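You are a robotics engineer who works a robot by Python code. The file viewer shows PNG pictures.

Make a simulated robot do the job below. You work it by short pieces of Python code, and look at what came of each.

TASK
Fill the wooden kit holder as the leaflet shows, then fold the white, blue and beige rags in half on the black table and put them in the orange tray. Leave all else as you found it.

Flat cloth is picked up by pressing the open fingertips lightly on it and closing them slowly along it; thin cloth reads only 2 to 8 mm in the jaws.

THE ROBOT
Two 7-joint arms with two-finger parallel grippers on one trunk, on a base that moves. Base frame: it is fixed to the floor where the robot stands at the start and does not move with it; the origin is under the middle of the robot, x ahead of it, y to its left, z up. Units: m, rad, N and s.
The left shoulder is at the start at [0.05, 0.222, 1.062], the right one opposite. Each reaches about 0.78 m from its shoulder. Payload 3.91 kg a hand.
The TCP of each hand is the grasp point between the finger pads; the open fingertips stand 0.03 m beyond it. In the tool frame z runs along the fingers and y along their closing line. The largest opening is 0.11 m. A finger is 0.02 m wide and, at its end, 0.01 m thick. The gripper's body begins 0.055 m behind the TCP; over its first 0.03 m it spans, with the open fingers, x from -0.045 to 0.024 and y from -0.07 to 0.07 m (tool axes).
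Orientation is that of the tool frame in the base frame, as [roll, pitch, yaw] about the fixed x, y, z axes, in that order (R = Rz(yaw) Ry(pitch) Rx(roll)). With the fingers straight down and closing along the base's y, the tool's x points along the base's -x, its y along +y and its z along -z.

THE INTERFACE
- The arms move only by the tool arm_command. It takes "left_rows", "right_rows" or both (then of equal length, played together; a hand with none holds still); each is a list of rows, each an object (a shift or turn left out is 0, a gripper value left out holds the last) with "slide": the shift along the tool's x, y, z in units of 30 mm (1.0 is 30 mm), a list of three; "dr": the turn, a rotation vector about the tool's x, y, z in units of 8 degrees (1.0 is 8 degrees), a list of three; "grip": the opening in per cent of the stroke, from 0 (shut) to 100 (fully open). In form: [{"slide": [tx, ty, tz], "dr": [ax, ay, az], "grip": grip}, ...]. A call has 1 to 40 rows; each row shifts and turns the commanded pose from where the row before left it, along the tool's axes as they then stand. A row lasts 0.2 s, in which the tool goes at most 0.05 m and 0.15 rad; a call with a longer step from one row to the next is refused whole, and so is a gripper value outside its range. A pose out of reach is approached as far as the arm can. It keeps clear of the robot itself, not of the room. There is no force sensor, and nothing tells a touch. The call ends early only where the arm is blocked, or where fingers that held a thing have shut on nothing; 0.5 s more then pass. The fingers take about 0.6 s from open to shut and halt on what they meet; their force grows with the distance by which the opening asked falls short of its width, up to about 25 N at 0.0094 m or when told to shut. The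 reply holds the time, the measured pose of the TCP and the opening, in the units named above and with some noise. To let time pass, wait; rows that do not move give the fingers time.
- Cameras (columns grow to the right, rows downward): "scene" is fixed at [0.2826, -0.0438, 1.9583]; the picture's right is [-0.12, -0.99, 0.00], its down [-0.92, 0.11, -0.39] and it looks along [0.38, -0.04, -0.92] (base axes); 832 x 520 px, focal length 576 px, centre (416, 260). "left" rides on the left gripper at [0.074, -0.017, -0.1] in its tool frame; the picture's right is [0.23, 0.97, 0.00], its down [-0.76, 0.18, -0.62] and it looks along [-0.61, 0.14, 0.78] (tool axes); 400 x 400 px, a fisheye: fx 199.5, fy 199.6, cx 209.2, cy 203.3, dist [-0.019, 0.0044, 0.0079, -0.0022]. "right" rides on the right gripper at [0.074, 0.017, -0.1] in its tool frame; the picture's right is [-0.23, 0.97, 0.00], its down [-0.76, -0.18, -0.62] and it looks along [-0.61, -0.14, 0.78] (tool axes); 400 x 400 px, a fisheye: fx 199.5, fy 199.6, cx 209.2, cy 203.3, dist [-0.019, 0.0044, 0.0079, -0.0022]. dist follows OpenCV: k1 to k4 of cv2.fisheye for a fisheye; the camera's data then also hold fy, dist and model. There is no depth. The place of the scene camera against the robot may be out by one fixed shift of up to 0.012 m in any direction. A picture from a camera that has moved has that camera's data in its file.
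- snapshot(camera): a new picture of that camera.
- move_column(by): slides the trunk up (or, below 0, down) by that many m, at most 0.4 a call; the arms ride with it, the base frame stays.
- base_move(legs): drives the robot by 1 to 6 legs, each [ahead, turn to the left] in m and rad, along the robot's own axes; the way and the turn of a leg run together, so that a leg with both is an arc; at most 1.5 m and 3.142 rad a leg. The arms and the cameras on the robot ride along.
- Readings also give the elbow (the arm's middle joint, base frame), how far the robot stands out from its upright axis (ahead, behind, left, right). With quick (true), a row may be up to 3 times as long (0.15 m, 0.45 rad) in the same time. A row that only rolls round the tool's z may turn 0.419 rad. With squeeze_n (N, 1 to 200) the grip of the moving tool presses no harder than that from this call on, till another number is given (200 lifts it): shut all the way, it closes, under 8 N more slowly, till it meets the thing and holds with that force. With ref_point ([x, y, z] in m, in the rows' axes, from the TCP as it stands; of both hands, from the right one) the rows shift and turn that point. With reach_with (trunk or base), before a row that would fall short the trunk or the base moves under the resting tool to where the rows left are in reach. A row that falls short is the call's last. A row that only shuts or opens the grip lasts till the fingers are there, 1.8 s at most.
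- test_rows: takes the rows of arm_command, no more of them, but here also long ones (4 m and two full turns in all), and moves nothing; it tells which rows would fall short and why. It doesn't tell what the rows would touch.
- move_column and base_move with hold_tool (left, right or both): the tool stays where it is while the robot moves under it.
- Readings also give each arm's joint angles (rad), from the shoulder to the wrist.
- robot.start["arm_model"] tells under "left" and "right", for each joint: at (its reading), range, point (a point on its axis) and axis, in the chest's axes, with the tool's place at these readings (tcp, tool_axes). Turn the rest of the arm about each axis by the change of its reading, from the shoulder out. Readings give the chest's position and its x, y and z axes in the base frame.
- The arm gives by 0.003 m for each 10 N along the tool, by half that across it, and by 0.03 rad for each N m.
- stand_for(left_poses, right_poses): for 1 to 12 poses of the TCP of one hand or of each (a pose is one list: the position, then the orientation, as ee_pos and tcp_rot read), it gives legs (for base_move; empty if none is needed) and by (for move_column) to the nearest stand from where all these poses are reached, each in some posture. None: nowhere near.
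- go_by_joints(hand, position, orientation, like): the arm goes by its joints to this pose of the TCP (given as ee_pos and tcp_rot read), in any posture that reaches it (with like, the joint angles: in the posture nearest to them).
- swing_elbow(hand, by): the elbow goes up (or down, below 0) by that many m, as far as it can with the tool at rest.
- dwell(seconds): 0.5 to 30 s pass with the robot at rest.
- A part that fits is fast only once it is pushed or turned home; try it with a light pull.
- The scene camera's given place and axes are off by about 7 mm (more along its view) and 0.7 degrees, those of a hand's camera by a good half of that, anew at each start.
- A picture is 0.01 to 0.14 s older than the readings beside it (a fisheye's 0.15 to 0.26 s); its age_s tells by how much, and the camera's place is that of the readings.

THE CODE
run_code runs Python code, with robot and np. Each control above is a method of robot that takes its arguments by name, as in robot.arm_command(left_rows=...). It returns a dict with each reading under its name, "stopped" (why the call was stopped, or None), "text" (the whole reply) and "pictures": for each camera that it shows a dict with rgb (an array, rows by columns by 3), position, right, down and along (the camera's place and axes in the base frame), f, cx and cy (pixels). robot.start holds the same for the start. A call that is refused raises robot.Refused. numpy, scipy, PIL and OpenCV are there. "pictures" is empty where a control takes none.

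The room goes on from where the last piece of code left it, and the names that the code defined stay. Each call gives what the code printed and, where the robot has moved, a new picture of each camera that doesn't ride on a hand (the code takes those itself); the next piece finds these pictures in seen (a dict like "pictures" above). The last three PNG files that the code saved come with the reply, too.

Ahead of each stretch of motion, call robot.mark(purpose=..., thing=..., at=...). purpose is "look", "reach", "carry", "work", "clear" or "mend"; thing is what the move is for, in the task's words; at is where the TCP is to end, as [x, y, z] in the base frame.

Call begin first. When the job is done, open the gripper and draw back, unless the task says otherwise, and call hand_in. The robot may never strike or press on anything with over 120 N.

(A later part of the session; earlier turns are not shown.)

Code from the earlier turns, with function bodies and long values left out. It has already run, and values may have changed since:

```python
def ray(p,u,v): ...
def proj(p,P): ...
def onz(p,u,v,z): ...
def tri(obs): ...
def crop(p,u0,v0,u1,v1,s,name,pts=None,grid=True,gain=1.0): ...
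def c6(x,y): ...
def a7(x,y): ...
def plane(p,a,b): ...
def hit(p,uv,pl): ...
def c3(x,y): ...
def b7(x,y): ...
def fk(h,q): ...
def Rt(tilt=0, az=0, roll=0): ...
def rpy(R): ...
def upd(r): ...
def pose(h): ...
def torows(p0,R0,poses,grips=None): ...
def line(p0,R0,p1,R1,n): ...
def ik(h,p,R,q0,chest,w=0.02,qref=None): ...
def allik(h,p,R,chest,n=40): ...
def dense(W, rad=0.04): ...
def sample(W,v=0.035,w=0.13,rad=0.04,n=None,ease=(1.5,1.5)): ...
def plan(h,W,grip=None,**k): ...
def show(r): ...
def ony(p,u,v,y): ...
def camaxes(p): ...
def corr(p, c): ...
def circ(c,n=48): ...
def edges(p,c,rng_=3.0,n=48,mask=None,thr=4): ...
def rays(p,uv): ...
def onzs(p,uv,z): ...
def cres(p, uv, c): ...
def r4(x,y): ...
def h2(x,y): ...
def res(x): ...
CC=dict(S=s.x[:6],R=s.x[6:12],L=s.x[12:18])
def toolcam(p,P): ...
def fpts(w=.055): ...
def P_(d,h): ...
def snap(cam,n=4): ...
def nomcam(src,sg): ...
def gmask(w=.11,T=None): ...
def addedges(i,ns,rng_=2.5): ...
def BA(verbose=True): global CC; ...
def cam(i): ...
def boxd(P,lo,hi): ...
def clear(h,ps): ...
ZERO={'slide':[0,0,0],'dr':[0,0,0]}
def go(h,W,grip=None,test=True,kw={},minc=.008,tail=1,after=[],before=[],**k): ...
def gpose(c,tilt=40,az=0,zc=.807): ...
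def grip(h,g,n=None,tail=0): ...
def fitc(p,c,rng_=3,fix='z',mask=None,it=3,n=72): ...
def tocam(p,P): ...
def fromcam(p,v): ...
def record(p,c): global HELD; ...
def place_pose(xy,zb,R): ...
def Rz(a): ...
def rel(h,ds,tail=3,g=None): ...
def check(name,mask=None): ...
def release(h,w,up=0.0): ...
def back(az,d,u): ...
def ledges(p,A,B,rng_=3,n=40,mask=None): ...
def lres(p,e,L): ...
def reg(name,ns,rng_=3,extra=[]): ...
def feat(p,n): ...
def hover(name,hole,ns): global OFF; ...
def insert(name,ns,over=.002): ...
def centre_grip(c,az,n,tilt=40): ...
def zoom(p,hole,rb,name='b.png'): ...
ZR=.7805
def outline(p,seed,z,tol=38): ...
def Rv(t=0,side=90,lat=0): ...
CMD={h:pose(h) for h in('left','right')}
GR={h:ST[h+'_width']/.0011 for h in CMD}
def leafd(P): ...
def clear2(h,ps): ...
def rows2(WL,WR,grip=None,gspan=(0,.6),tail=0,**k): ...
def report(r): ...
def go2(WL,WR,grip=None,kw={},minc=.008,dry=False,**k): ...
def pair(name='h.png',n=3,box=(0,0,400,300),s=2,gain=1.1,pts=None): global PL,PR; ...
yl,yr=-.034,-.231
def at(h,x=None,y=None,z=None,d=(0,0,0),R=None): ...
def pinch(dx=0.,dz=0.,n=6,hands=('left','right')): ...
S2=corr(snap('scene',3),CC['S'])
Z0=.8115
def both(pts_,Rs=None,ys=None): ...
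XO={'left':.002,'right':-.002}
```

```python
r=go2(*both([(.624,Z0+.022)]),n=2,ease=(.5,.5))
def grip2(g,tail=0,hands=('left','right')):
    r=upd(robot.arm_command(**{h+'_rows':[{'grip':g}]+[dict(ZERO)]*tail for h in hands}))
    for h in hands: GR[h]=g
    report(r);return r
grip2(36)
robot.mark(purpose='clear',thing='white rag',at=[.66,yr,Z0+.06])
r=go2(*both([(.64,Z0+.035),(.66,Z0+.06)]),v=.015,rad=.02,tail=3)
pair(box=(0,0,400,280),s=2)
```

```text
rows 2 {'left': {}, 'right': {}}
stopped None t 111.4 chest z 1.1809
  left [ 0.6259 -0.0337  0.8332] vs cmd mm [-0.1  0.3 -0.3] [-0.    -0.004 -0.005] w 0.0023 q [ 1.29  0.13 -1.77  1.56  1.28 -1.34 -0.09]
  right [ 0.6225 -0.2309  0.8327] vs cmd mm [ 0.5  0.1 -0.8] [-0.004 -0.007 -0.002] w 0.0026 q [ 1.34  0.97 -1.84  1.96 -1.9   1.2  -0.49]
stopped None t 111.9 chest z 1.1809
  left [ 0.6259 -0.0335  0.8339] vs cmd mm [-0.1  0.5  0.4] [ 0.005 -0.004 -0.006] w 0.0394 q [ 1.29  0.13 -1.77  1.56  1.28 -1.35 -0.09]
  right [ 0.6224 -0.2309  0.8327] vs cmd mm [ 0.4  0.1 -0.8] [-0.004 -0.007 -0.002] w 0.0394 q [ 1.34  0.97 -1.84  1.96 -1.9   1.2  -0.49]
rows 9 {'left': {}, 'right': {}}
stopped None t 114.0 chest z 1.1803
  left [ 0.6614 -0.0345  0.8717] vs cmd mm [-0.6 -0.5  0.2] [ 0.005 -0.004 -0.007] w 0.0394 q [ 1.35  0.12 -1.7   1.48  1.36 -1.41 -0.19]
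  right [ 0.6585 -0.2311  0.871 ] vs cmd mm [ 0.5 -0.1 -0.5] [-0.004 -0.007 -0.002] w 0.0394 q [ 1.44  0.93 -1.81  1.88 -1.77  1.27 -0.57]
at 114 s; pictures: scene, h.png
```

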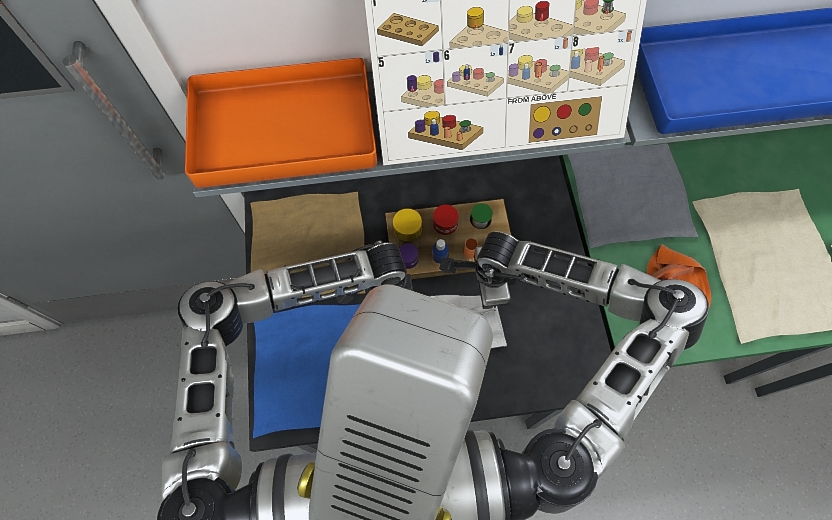

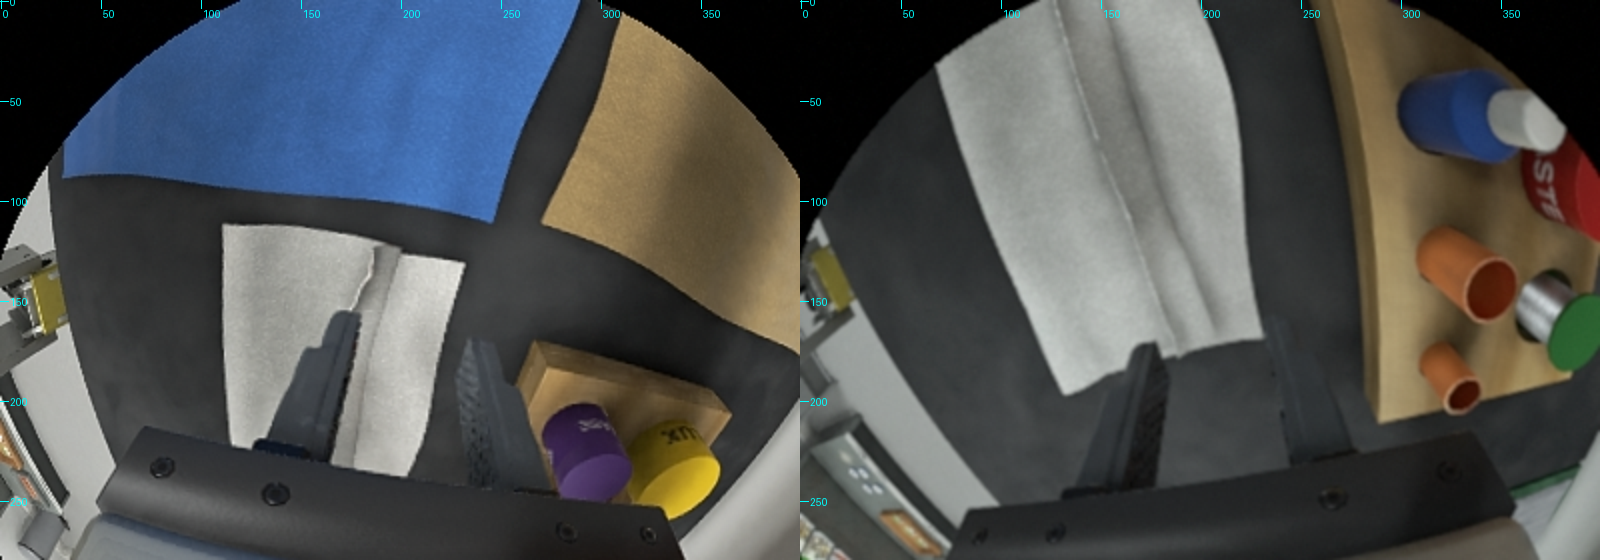

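```python
pair(box=(0,0,400,280),s=2,n=6)
crop(PL,100,90,260,250,8,'a.png');crop(PR,60,0,260,210,6,'b.png')
for n,q,uv in(('L edge',PL,(186,124)),('L crease',PL,(199,125)),('L far',PL,(231,131)),('L fold',PL,(111,112)),('R edge',PR,(187,177)),('R crease',PR,(207,168)),('R far',PR,(231,168)),('R fold',PR,(132,196)),('M edge',PR,(143,50)),('M crease',PR,(163,50)),('M far',PR,(216,50))): print(n,onz(q,*uv,ZR+.004))
```

```text
L edge [ 0.6368 -0.0167  0.7845]
L crease [ 0.6492 -0.0153  0.7845]
L far [ 0.6805 -0.0143  0.7845]
L fold [ 0.5588 -0.0142  0.7845]
R edge [ 0.6299 -0.2614  0.7845]
R crease [ 0.6536 -0.2558  0.7845]
R far [ 0.6784 -0.2615  0.7845]
R fold [ 0.5564 -0.2697  0.7845]
M edge [ 0.6273 -0.1218  0.7845]
M crease [ 0.6444 -0.1285  0.7845]
M far [ 0.6885 -0.1411  0.7845]
at 114 s; pictures: h.png, a.png, b.png
```

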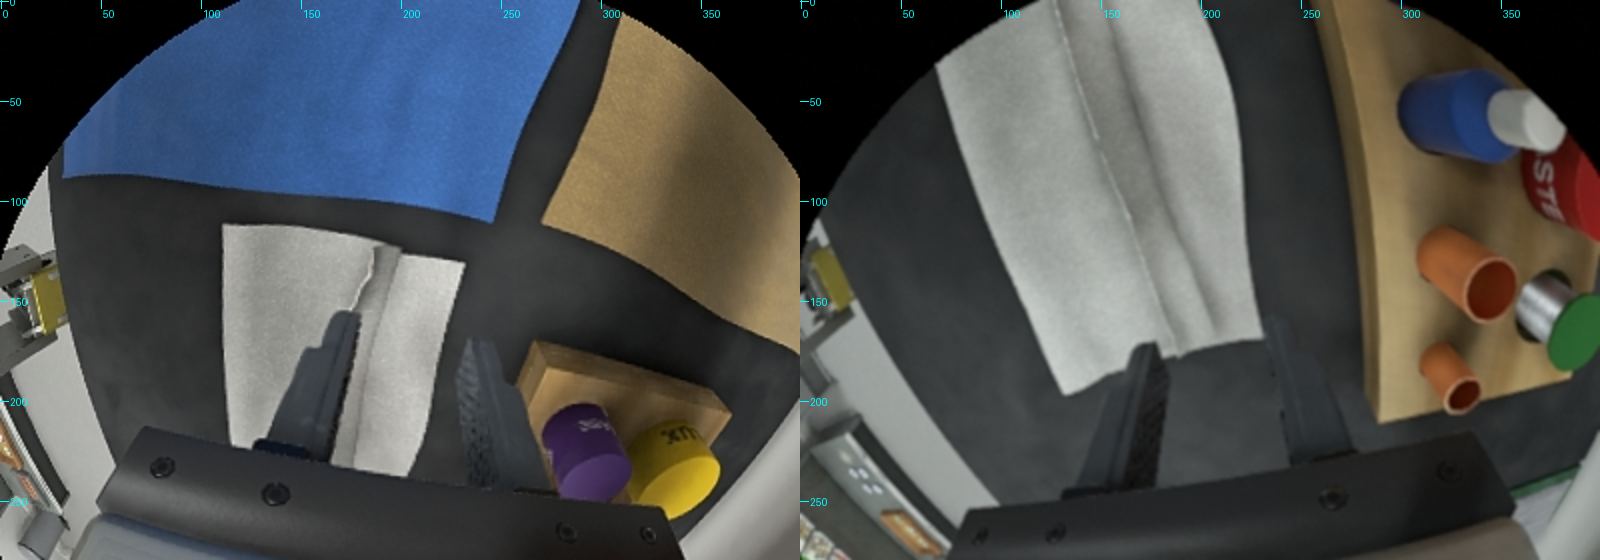

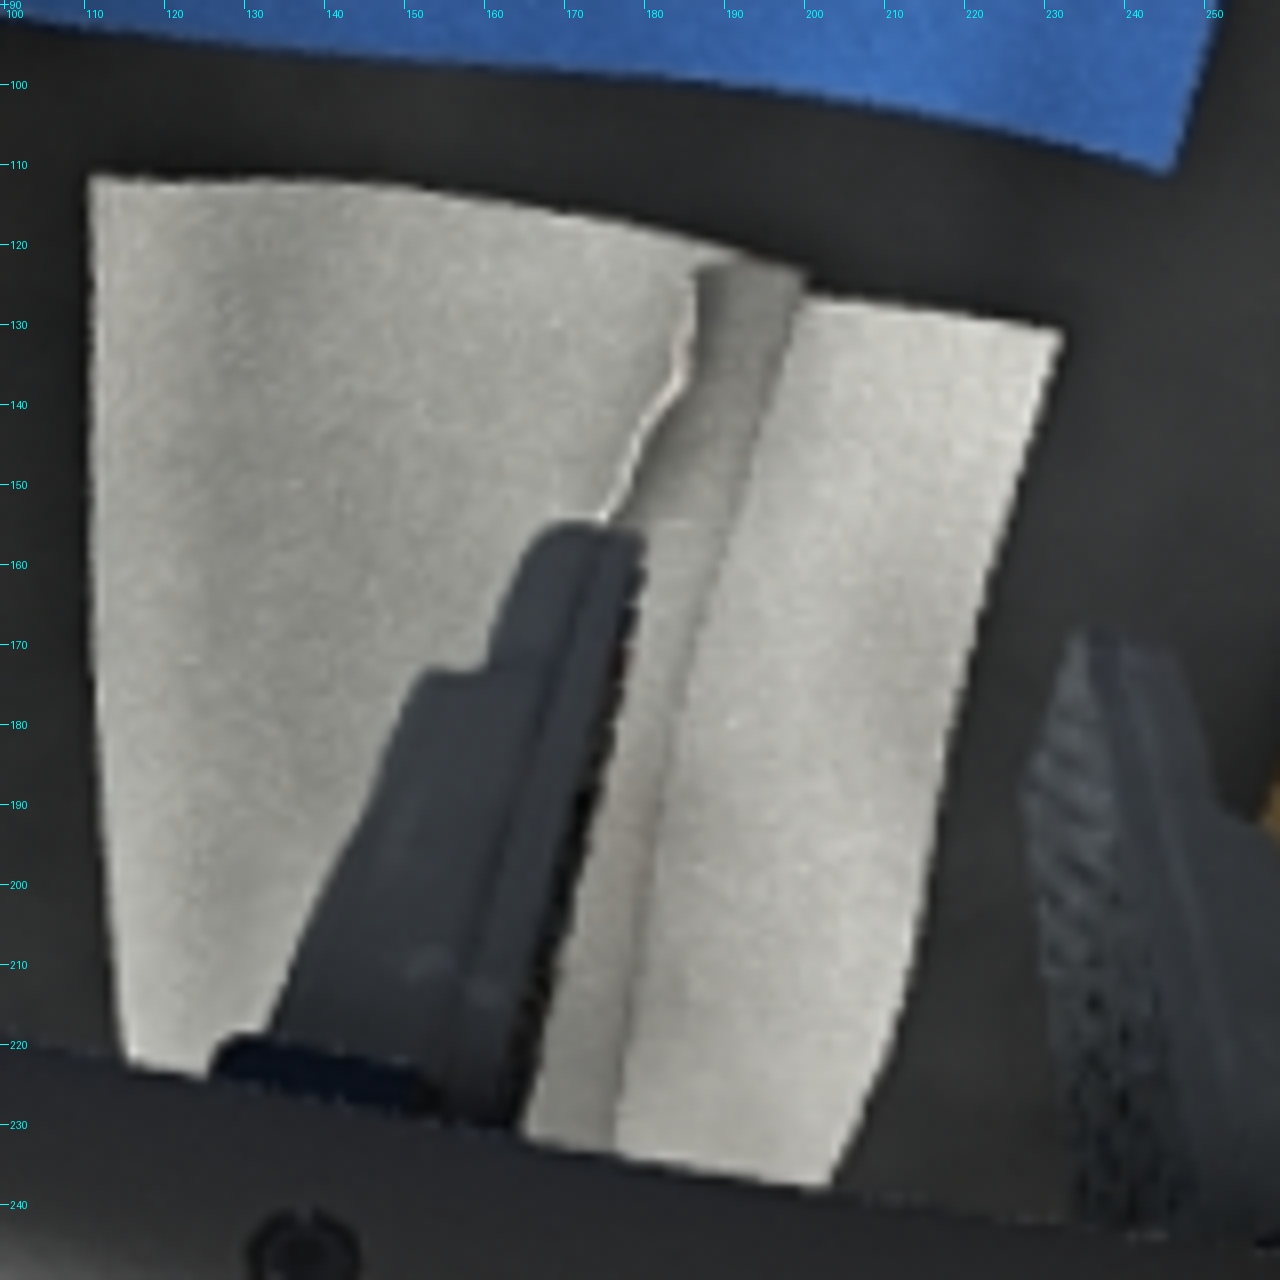

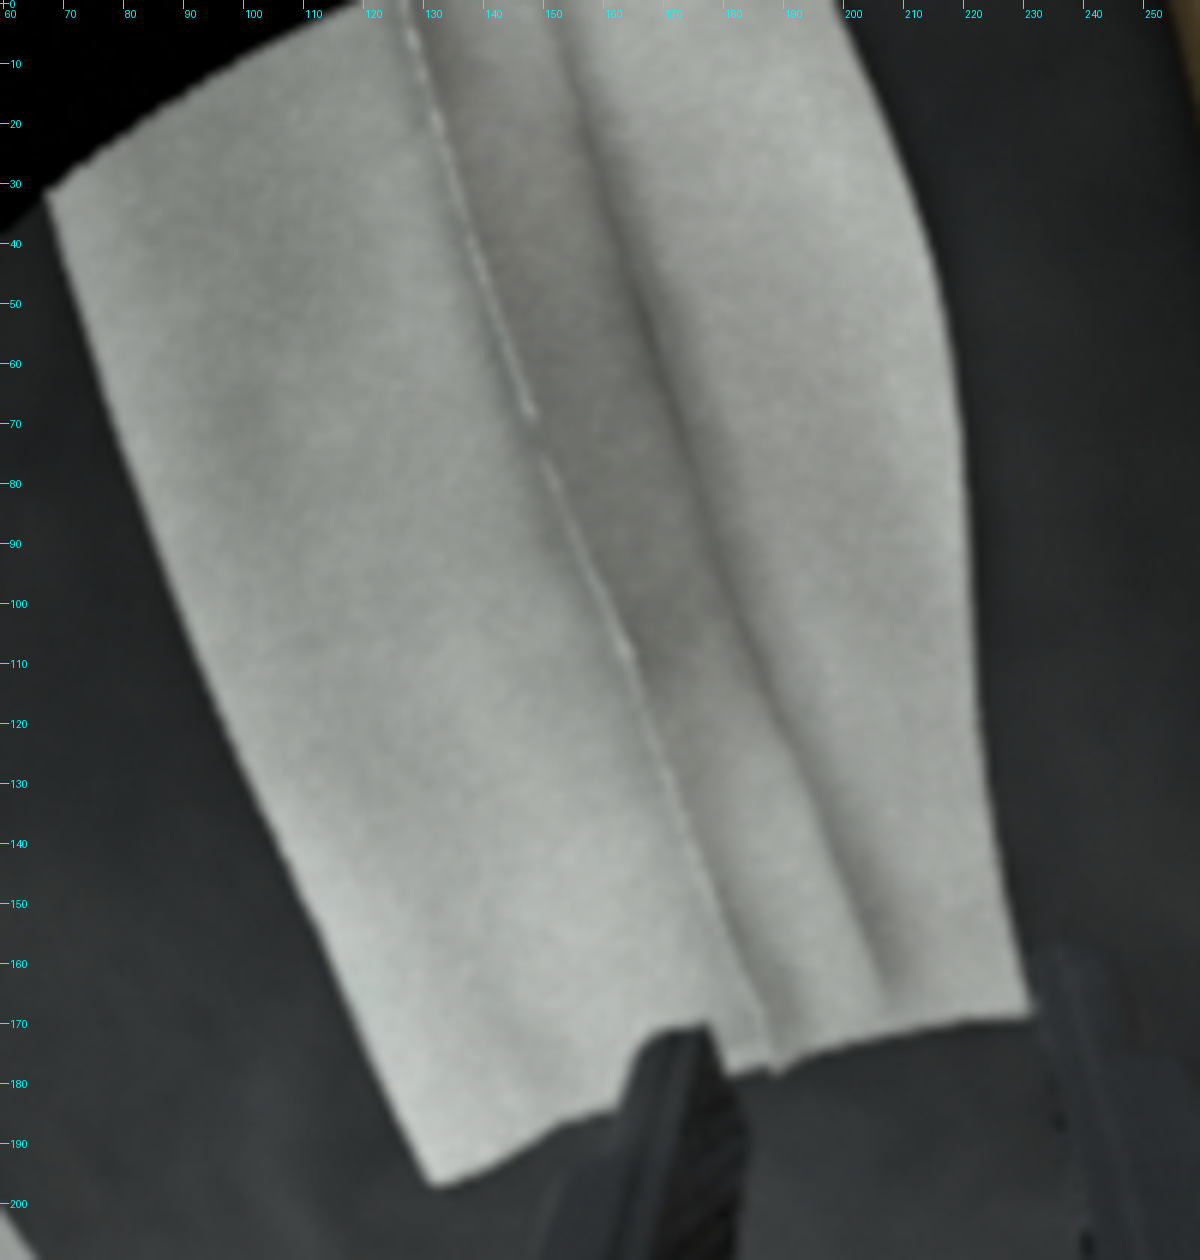

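```python
robot.mark(purpose='mend',thing='white rag',at=[.686,-.232,Z0+.004])
XO={'left':.001,'right':-.001}
r=go2(*both([(.642,Z0+.04),(.640,Z0+.0048)],ys=(-.041,-.233)),grip=52,v=.015,rad=.015,ease=(1,2),tail=2)
pair(box=(80,60,330,260),s=3)
print(onz(PL,231,131,ZR))
```

```text
rows 8 {'left': {}, 'right': {}}
stopped None t 115.7 chest z 1.1803
  left [ 0.6408 -0.041   0.8161] vs cmd mm [-0.2  0.  -0.2] [ 0.005 -0.004 -0.007] w 0.0574 q [ 1.25  0.09 -1.76  1.45  1.26 -1.33 -0.15]
  right [ 0.6396 -0.2333  0.8153] vs cmd mm [ 0.6 -0.3 -1. ] [-0.004 -0.007 -0.002] w 0.0574 q [ 1.32  0.92 -1.86  1.86 -1.89  1.16 -0.53]
[ 0.6507 -0.0062  0.7805]
at 116 s; pictures: scene, h.png
```

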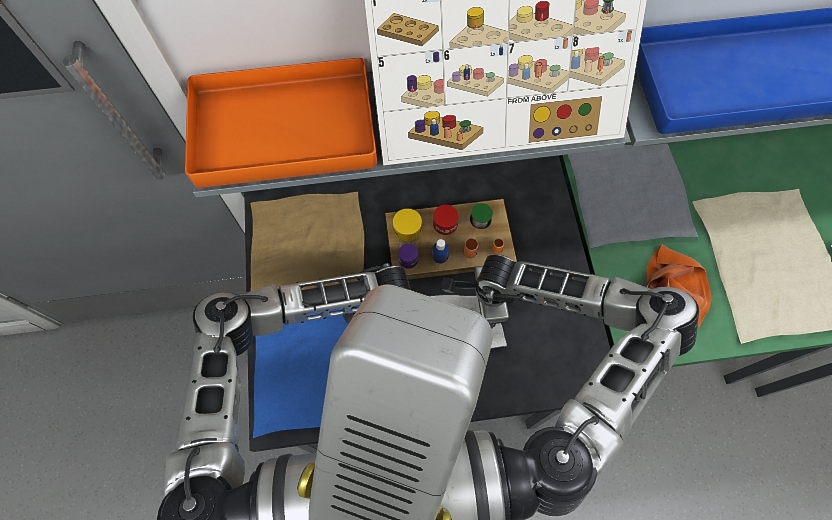

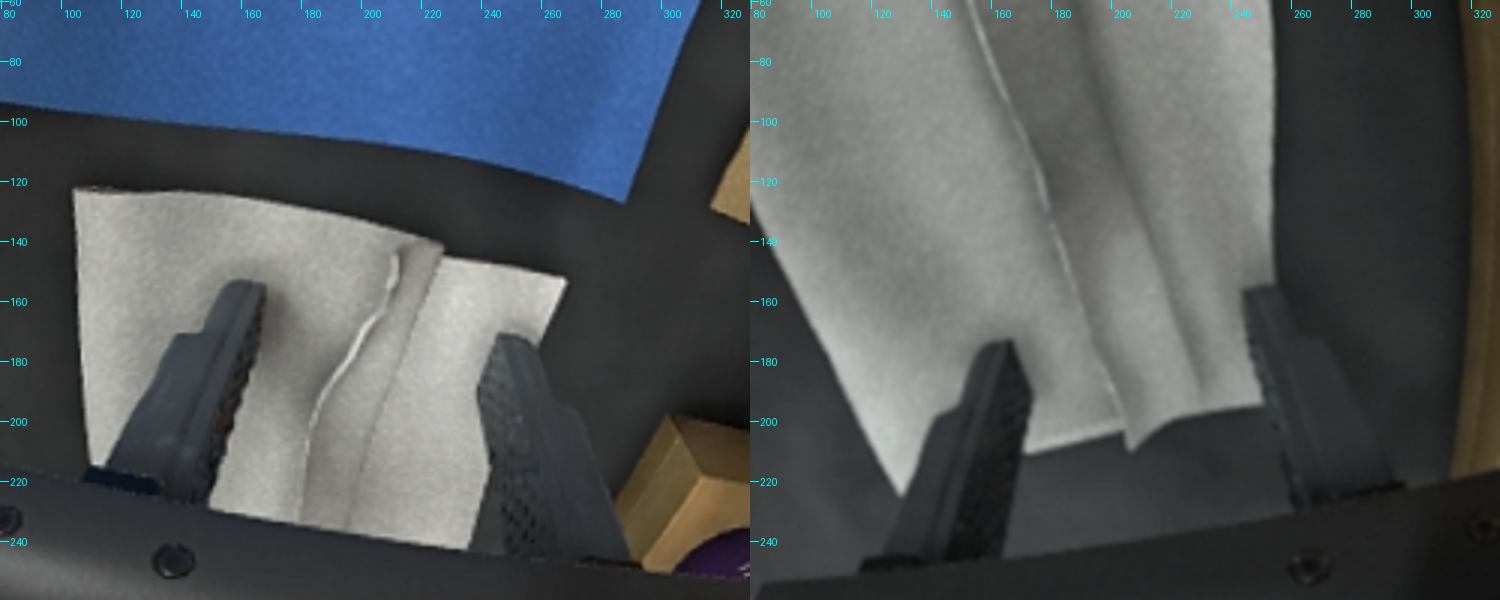

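```python
r=go2(*both([(.684,Z0+.0055)]),grip=27,gspan=(0,1),n=6,ease=(.5,1))
r=go2(*both([(.675,Z0+.04)]),grip=41,gspan=(.4,1),v=.015,tail=3)
pair(box=(60,40,330,260),s=3)
```

```text
rows 6 {'left': {'body-kit': 0.025, 'fing-kit': 0.033}, 'right': {'body-kit': 0.025, 'fing-kit': 0.035}}
stopped None t 118.0 chest z 1.1815
  left [ 0.6852 -0.0414  0.8168] vs cmd mm [ 0.2 -0.4 -0.2] [ 0.007 -0.002 -0.007] w 0.0293 q [ 1.26  0.04 -1.74  1.24  1.32 -1.31 -0.32]
  right [ 0.6828 -0.2326  0.8162] vs cmd mm [-0.2  0.4 -0.8] [-0.002 -0.006 -0.002] w 0.0296 q [ 1.33  0.83 -1.82  1.68 -1.8   1.16 -0.65]
rows 7 {'left': {'body-kit': 0.03, 'fing-kit': 0.034}, 'right': {'body-kit': 0.03, 'fing-kit': 0.036}}
stopped None t 119.5 chest z 1.1815
  left [ 0.676  -0.0413  0.8515] vs cmd mm [ 0.  -0.3  0. ] [ 0.005 -0.002  0.001] w 0.0452 q [ 1.31  0.08 -1.7   1.36  1.34 -1.38 -0.25]
  right [ 0.6736 -0.2331  0.8504] vs cmd mm [-0.4 -0.1 -1.1] [-0.002 -0.006  0.   ] w 0.0447 q [ 1.38  0.89 -1.8   1.78 -1.78  1.23 -0.62]
at 120 s; pictures: scene, h.png
```

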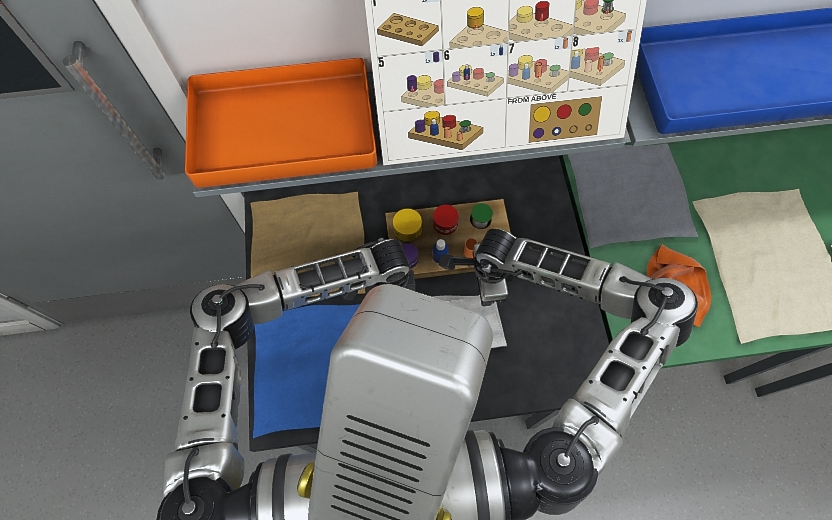

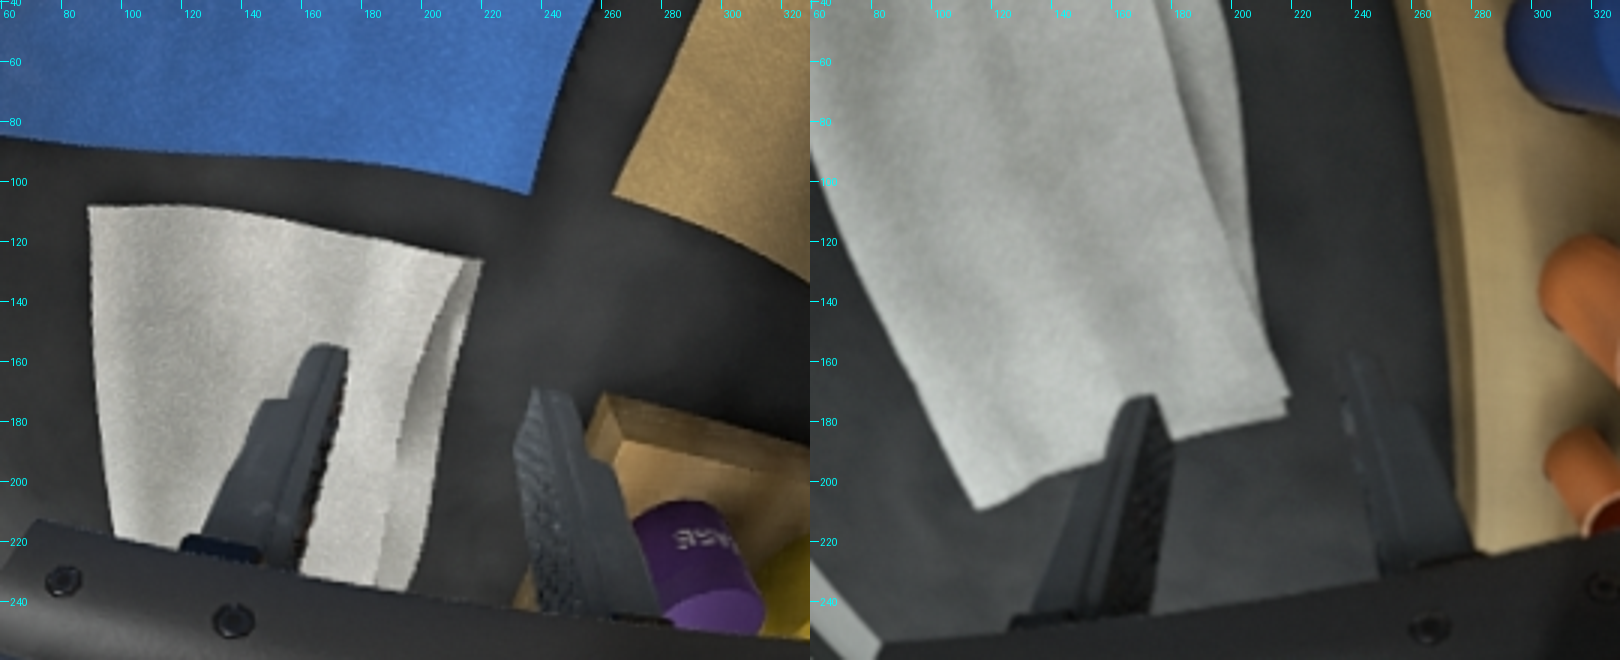

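```python
ZO={'left':.0002,'right':.0009}
def tipose(xn,y,z,w,t):
    # pose with the near finger's inner tip edge at (xn,y,z)
    R=Rv(t);c=np.array([np.cos(np.radians(t)),0,np.sin(np.radians(t))])
    return np.array([xn,y,z])+c*w/2-R[:,2]*.03,R
def sweep(xn,ys,z,w0,t0=-4,t1=-8,n=8):
    rows={}
    for h,x,y in zip(('left','right'),xn,ys):
        ws=np.r_[np.linspace(w0,.015,n+1)[1:],.005,.005];ts=np.r_[np.linspace(t0,t1,n+1)[1:],t1,t1]
        ps=[tipose(x,y,z+ZO[h],w,t) for w,t in zip(ws,ts)];g=[w/.0011 for w in ws[:n]]+[0,None]
        rows[h+'_rows']=torows(*CMD[h],ps,g)+[dict(ZERO)]*3;CMD[h]=ps[-1];GR[h]=0
    r=upd(robot.arm_command(**rows));report(r);return r
ys=(-.04,-.233);xn=(.632,.632);w0=.054;zp=.7822
G=[tipose(x,y,zp+ZO[h],w0,-4) for h,x,y in zip(('left','right'),xn,ys)]
robot.mark(purpose='reach',thing='white rag',at=G[1][0].tolist())
r=go2(*[[(g[0]+[0,0,.014],g[1]),g] for g in G],grip=w0/.0011,v=.012,rad=.01,ease=(1,2.5),tail=2)
pair(box=(80,70,330,260),s=3)
```

```text
rows 8 {'left': {'body-kit': 0.019}, 'right': {'body-kit': 0.019}}
stopped None t 121.3 chest z 1.1802
  left [ 0.6605 -0.0405  0.8124] vs cmd mm [-0.5 -0.5  2. ] [ 0.007 -0.007  0.   ] w 0.0542 q [ 1.25  0.06 -1.74  1.29  1.36 -1.33 -0.28]
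  right [ 0.6606 -0.233   0.8122] vs cmd mm [-0.4  0.   1.1] [-0.002 -0.008  0.   ] w 0.0522 q [ 1.34  0.85 -1.86  1.71 -1.76  1.18 -0.65]
at 121 s; pictures: scene, h.png
```

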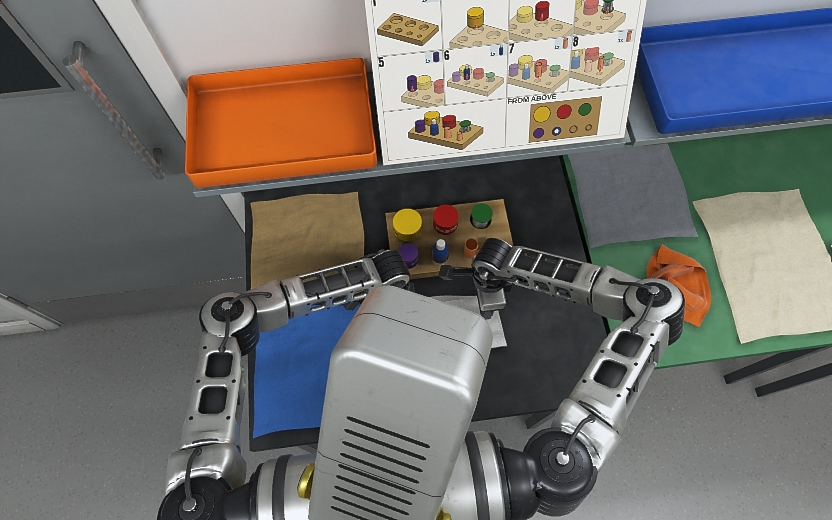

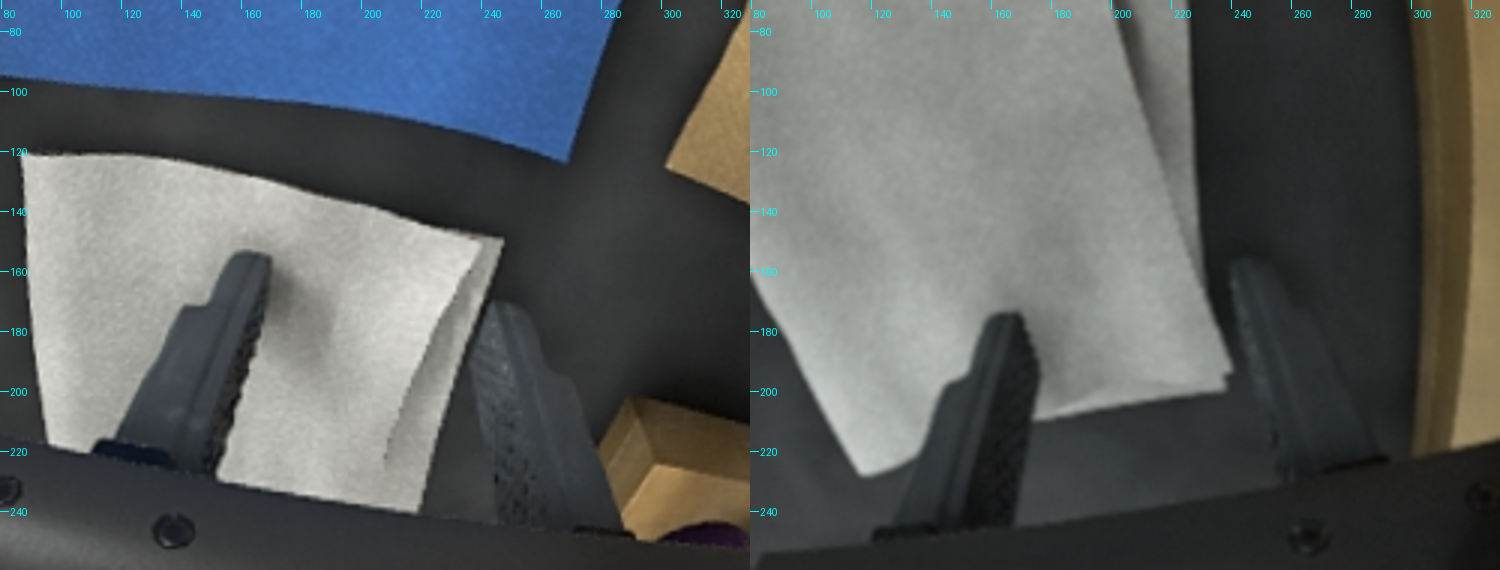

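```python
robot.mark(purpose='work',thing='white rag',at=[.638,-.233,.812])
sweep(xn,ys,.7826,w0)
pair(box=(80,70,330,260),s=3)
crop(PL,140,110,270,240,9,'a.png');crop(PR,140,70,270,230,8,'b.png')
```

```text
stopped None t 124.0 chest z 1.1801
  left [ 0.6385 -0.0401  0.8125] vs cmd mm [-0.2 -0.1  0.3] [ 0.005 -0.004 -0.002] w 0.0087 q [ 1.23  0.07 -1.73  1.33  1.4  -1.36 -0.28]
  right [ 0.6389 -0.2329  0.8127] vs cmd mm [ 0.2  0.1 -0.2] [-0.002 -0.007 -0.005] w 0.0078 q [ 1.33  0.86 -1.86  1.75 -1.71  1.22 -0.64]
at 124 s; pictures: scene, h.png, a.png, b.png
```

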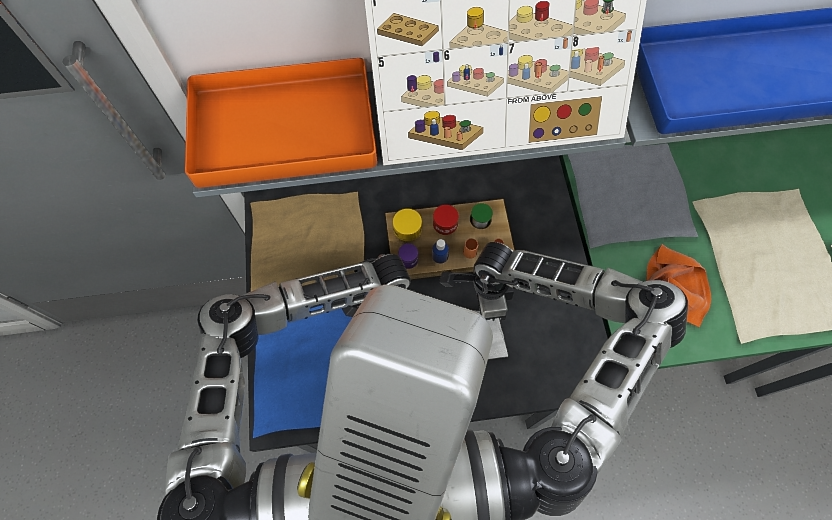

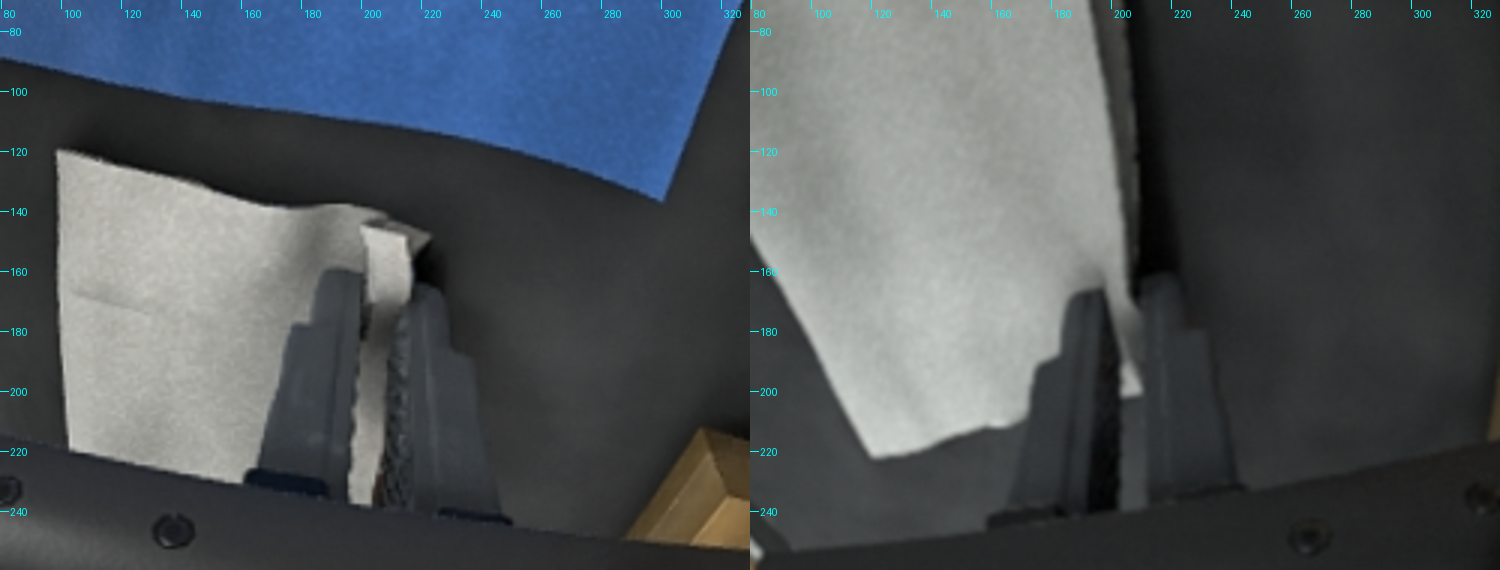

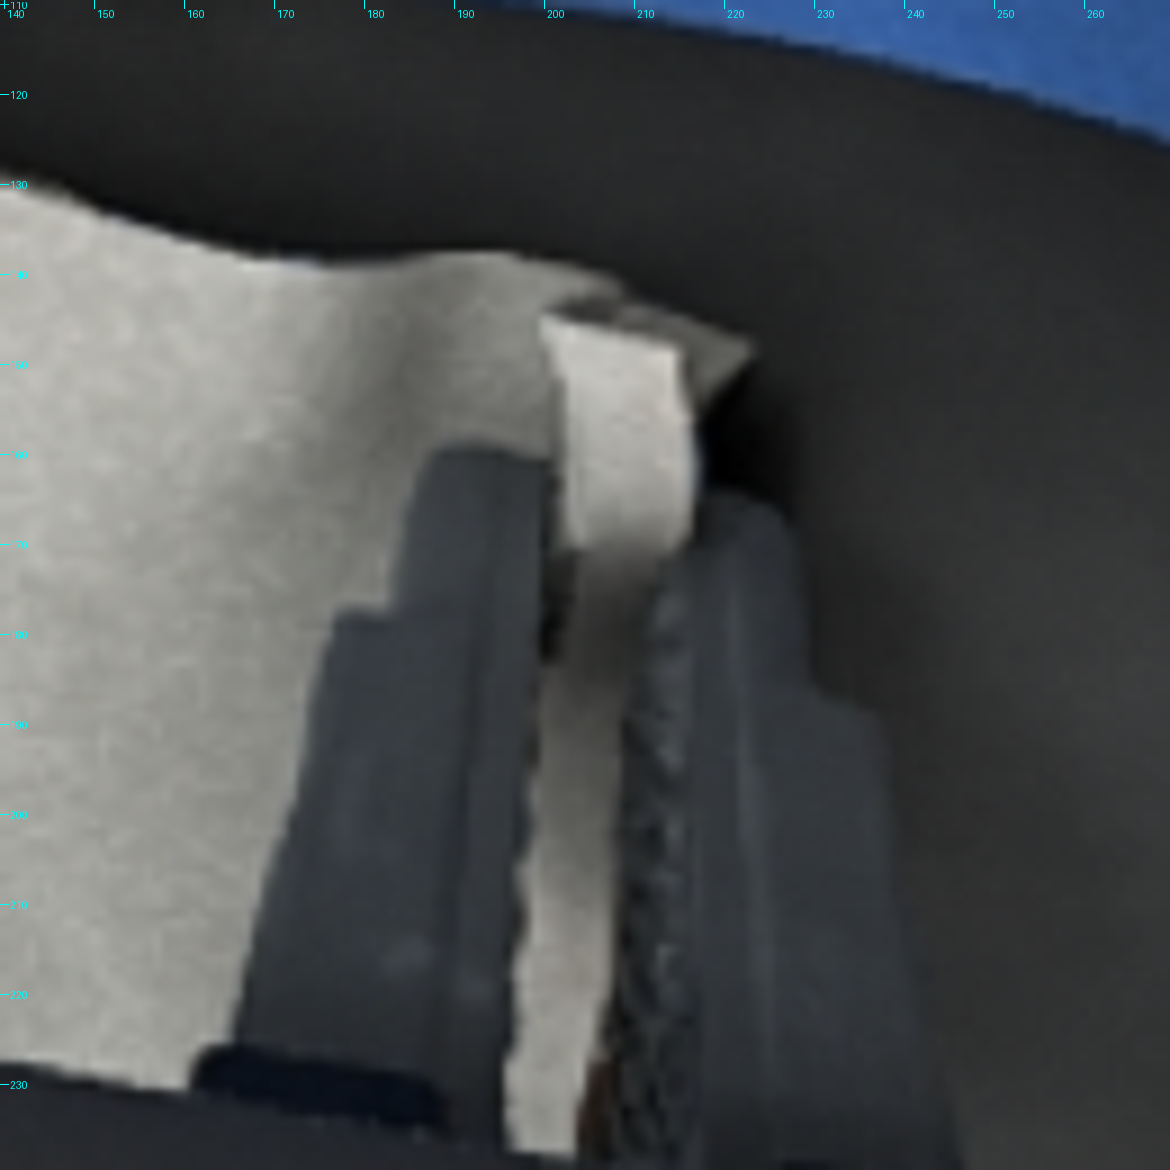

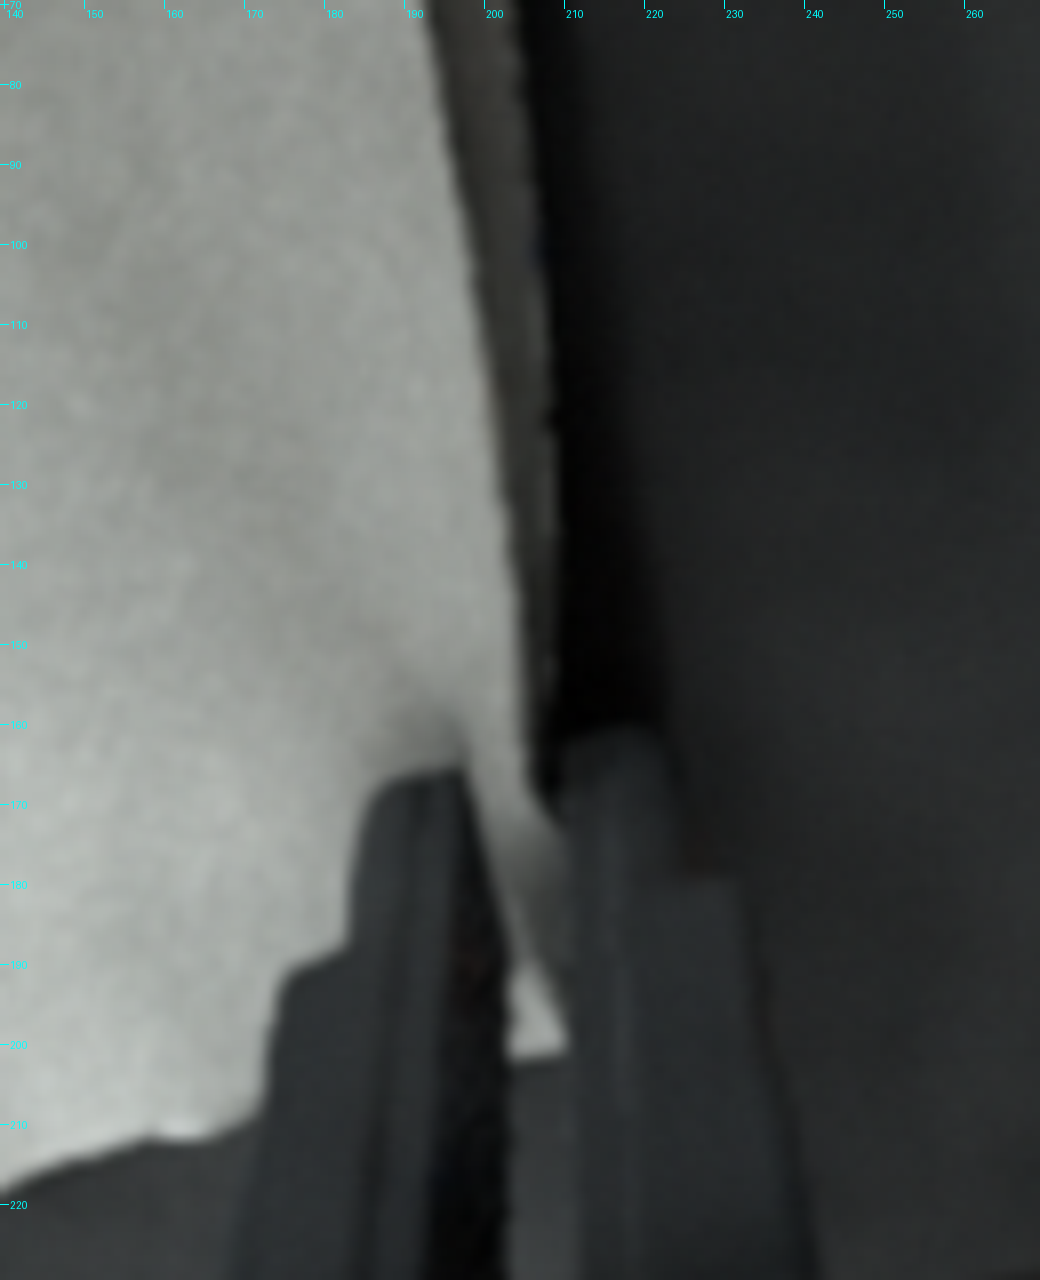

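```python
XO={'left':0,'right':0}
robot.mark(purpose='carry',thing='white rag',at=[.94,.022,1.17])
r=go2(*both([(.625,.87),(.61,.96)],Rs=[Rv(-4),Rv(0)]),v=.025,tail=3)
pair(box=(0,0,400,280),s=2)
crop(PL,120,60,300,250,6,'a.png');crop(PR,100,0,300,250,5,'b.png')
```

```text
rows 11 {'left': {'body-kit': 0.039}, 'right': {'body-kit': 0.039}}
stopped None t 127.0 chest z 1.1805
  left [ 0.6087 -0.0402  0.9599] vs cmd mm [-1.3 -0.2 -0.1] [ 0.002  0.002 -0.004] w 0.0081 q [ 1.48  0.15 -1.58  1.74  1.48 -1.57  0.02]
  right [ 0.6088 -0.2328  0.9589] vs cmd mm [-1.2  0.2 -1.1] [-0.002 -0.006 -0.004] w 0.0075 q [ 1.59  1.09 -1.71  2.17 -1.64  1.46 -0.48]
at 127 s; pictures: scene, h.png, a.png, b.png
```

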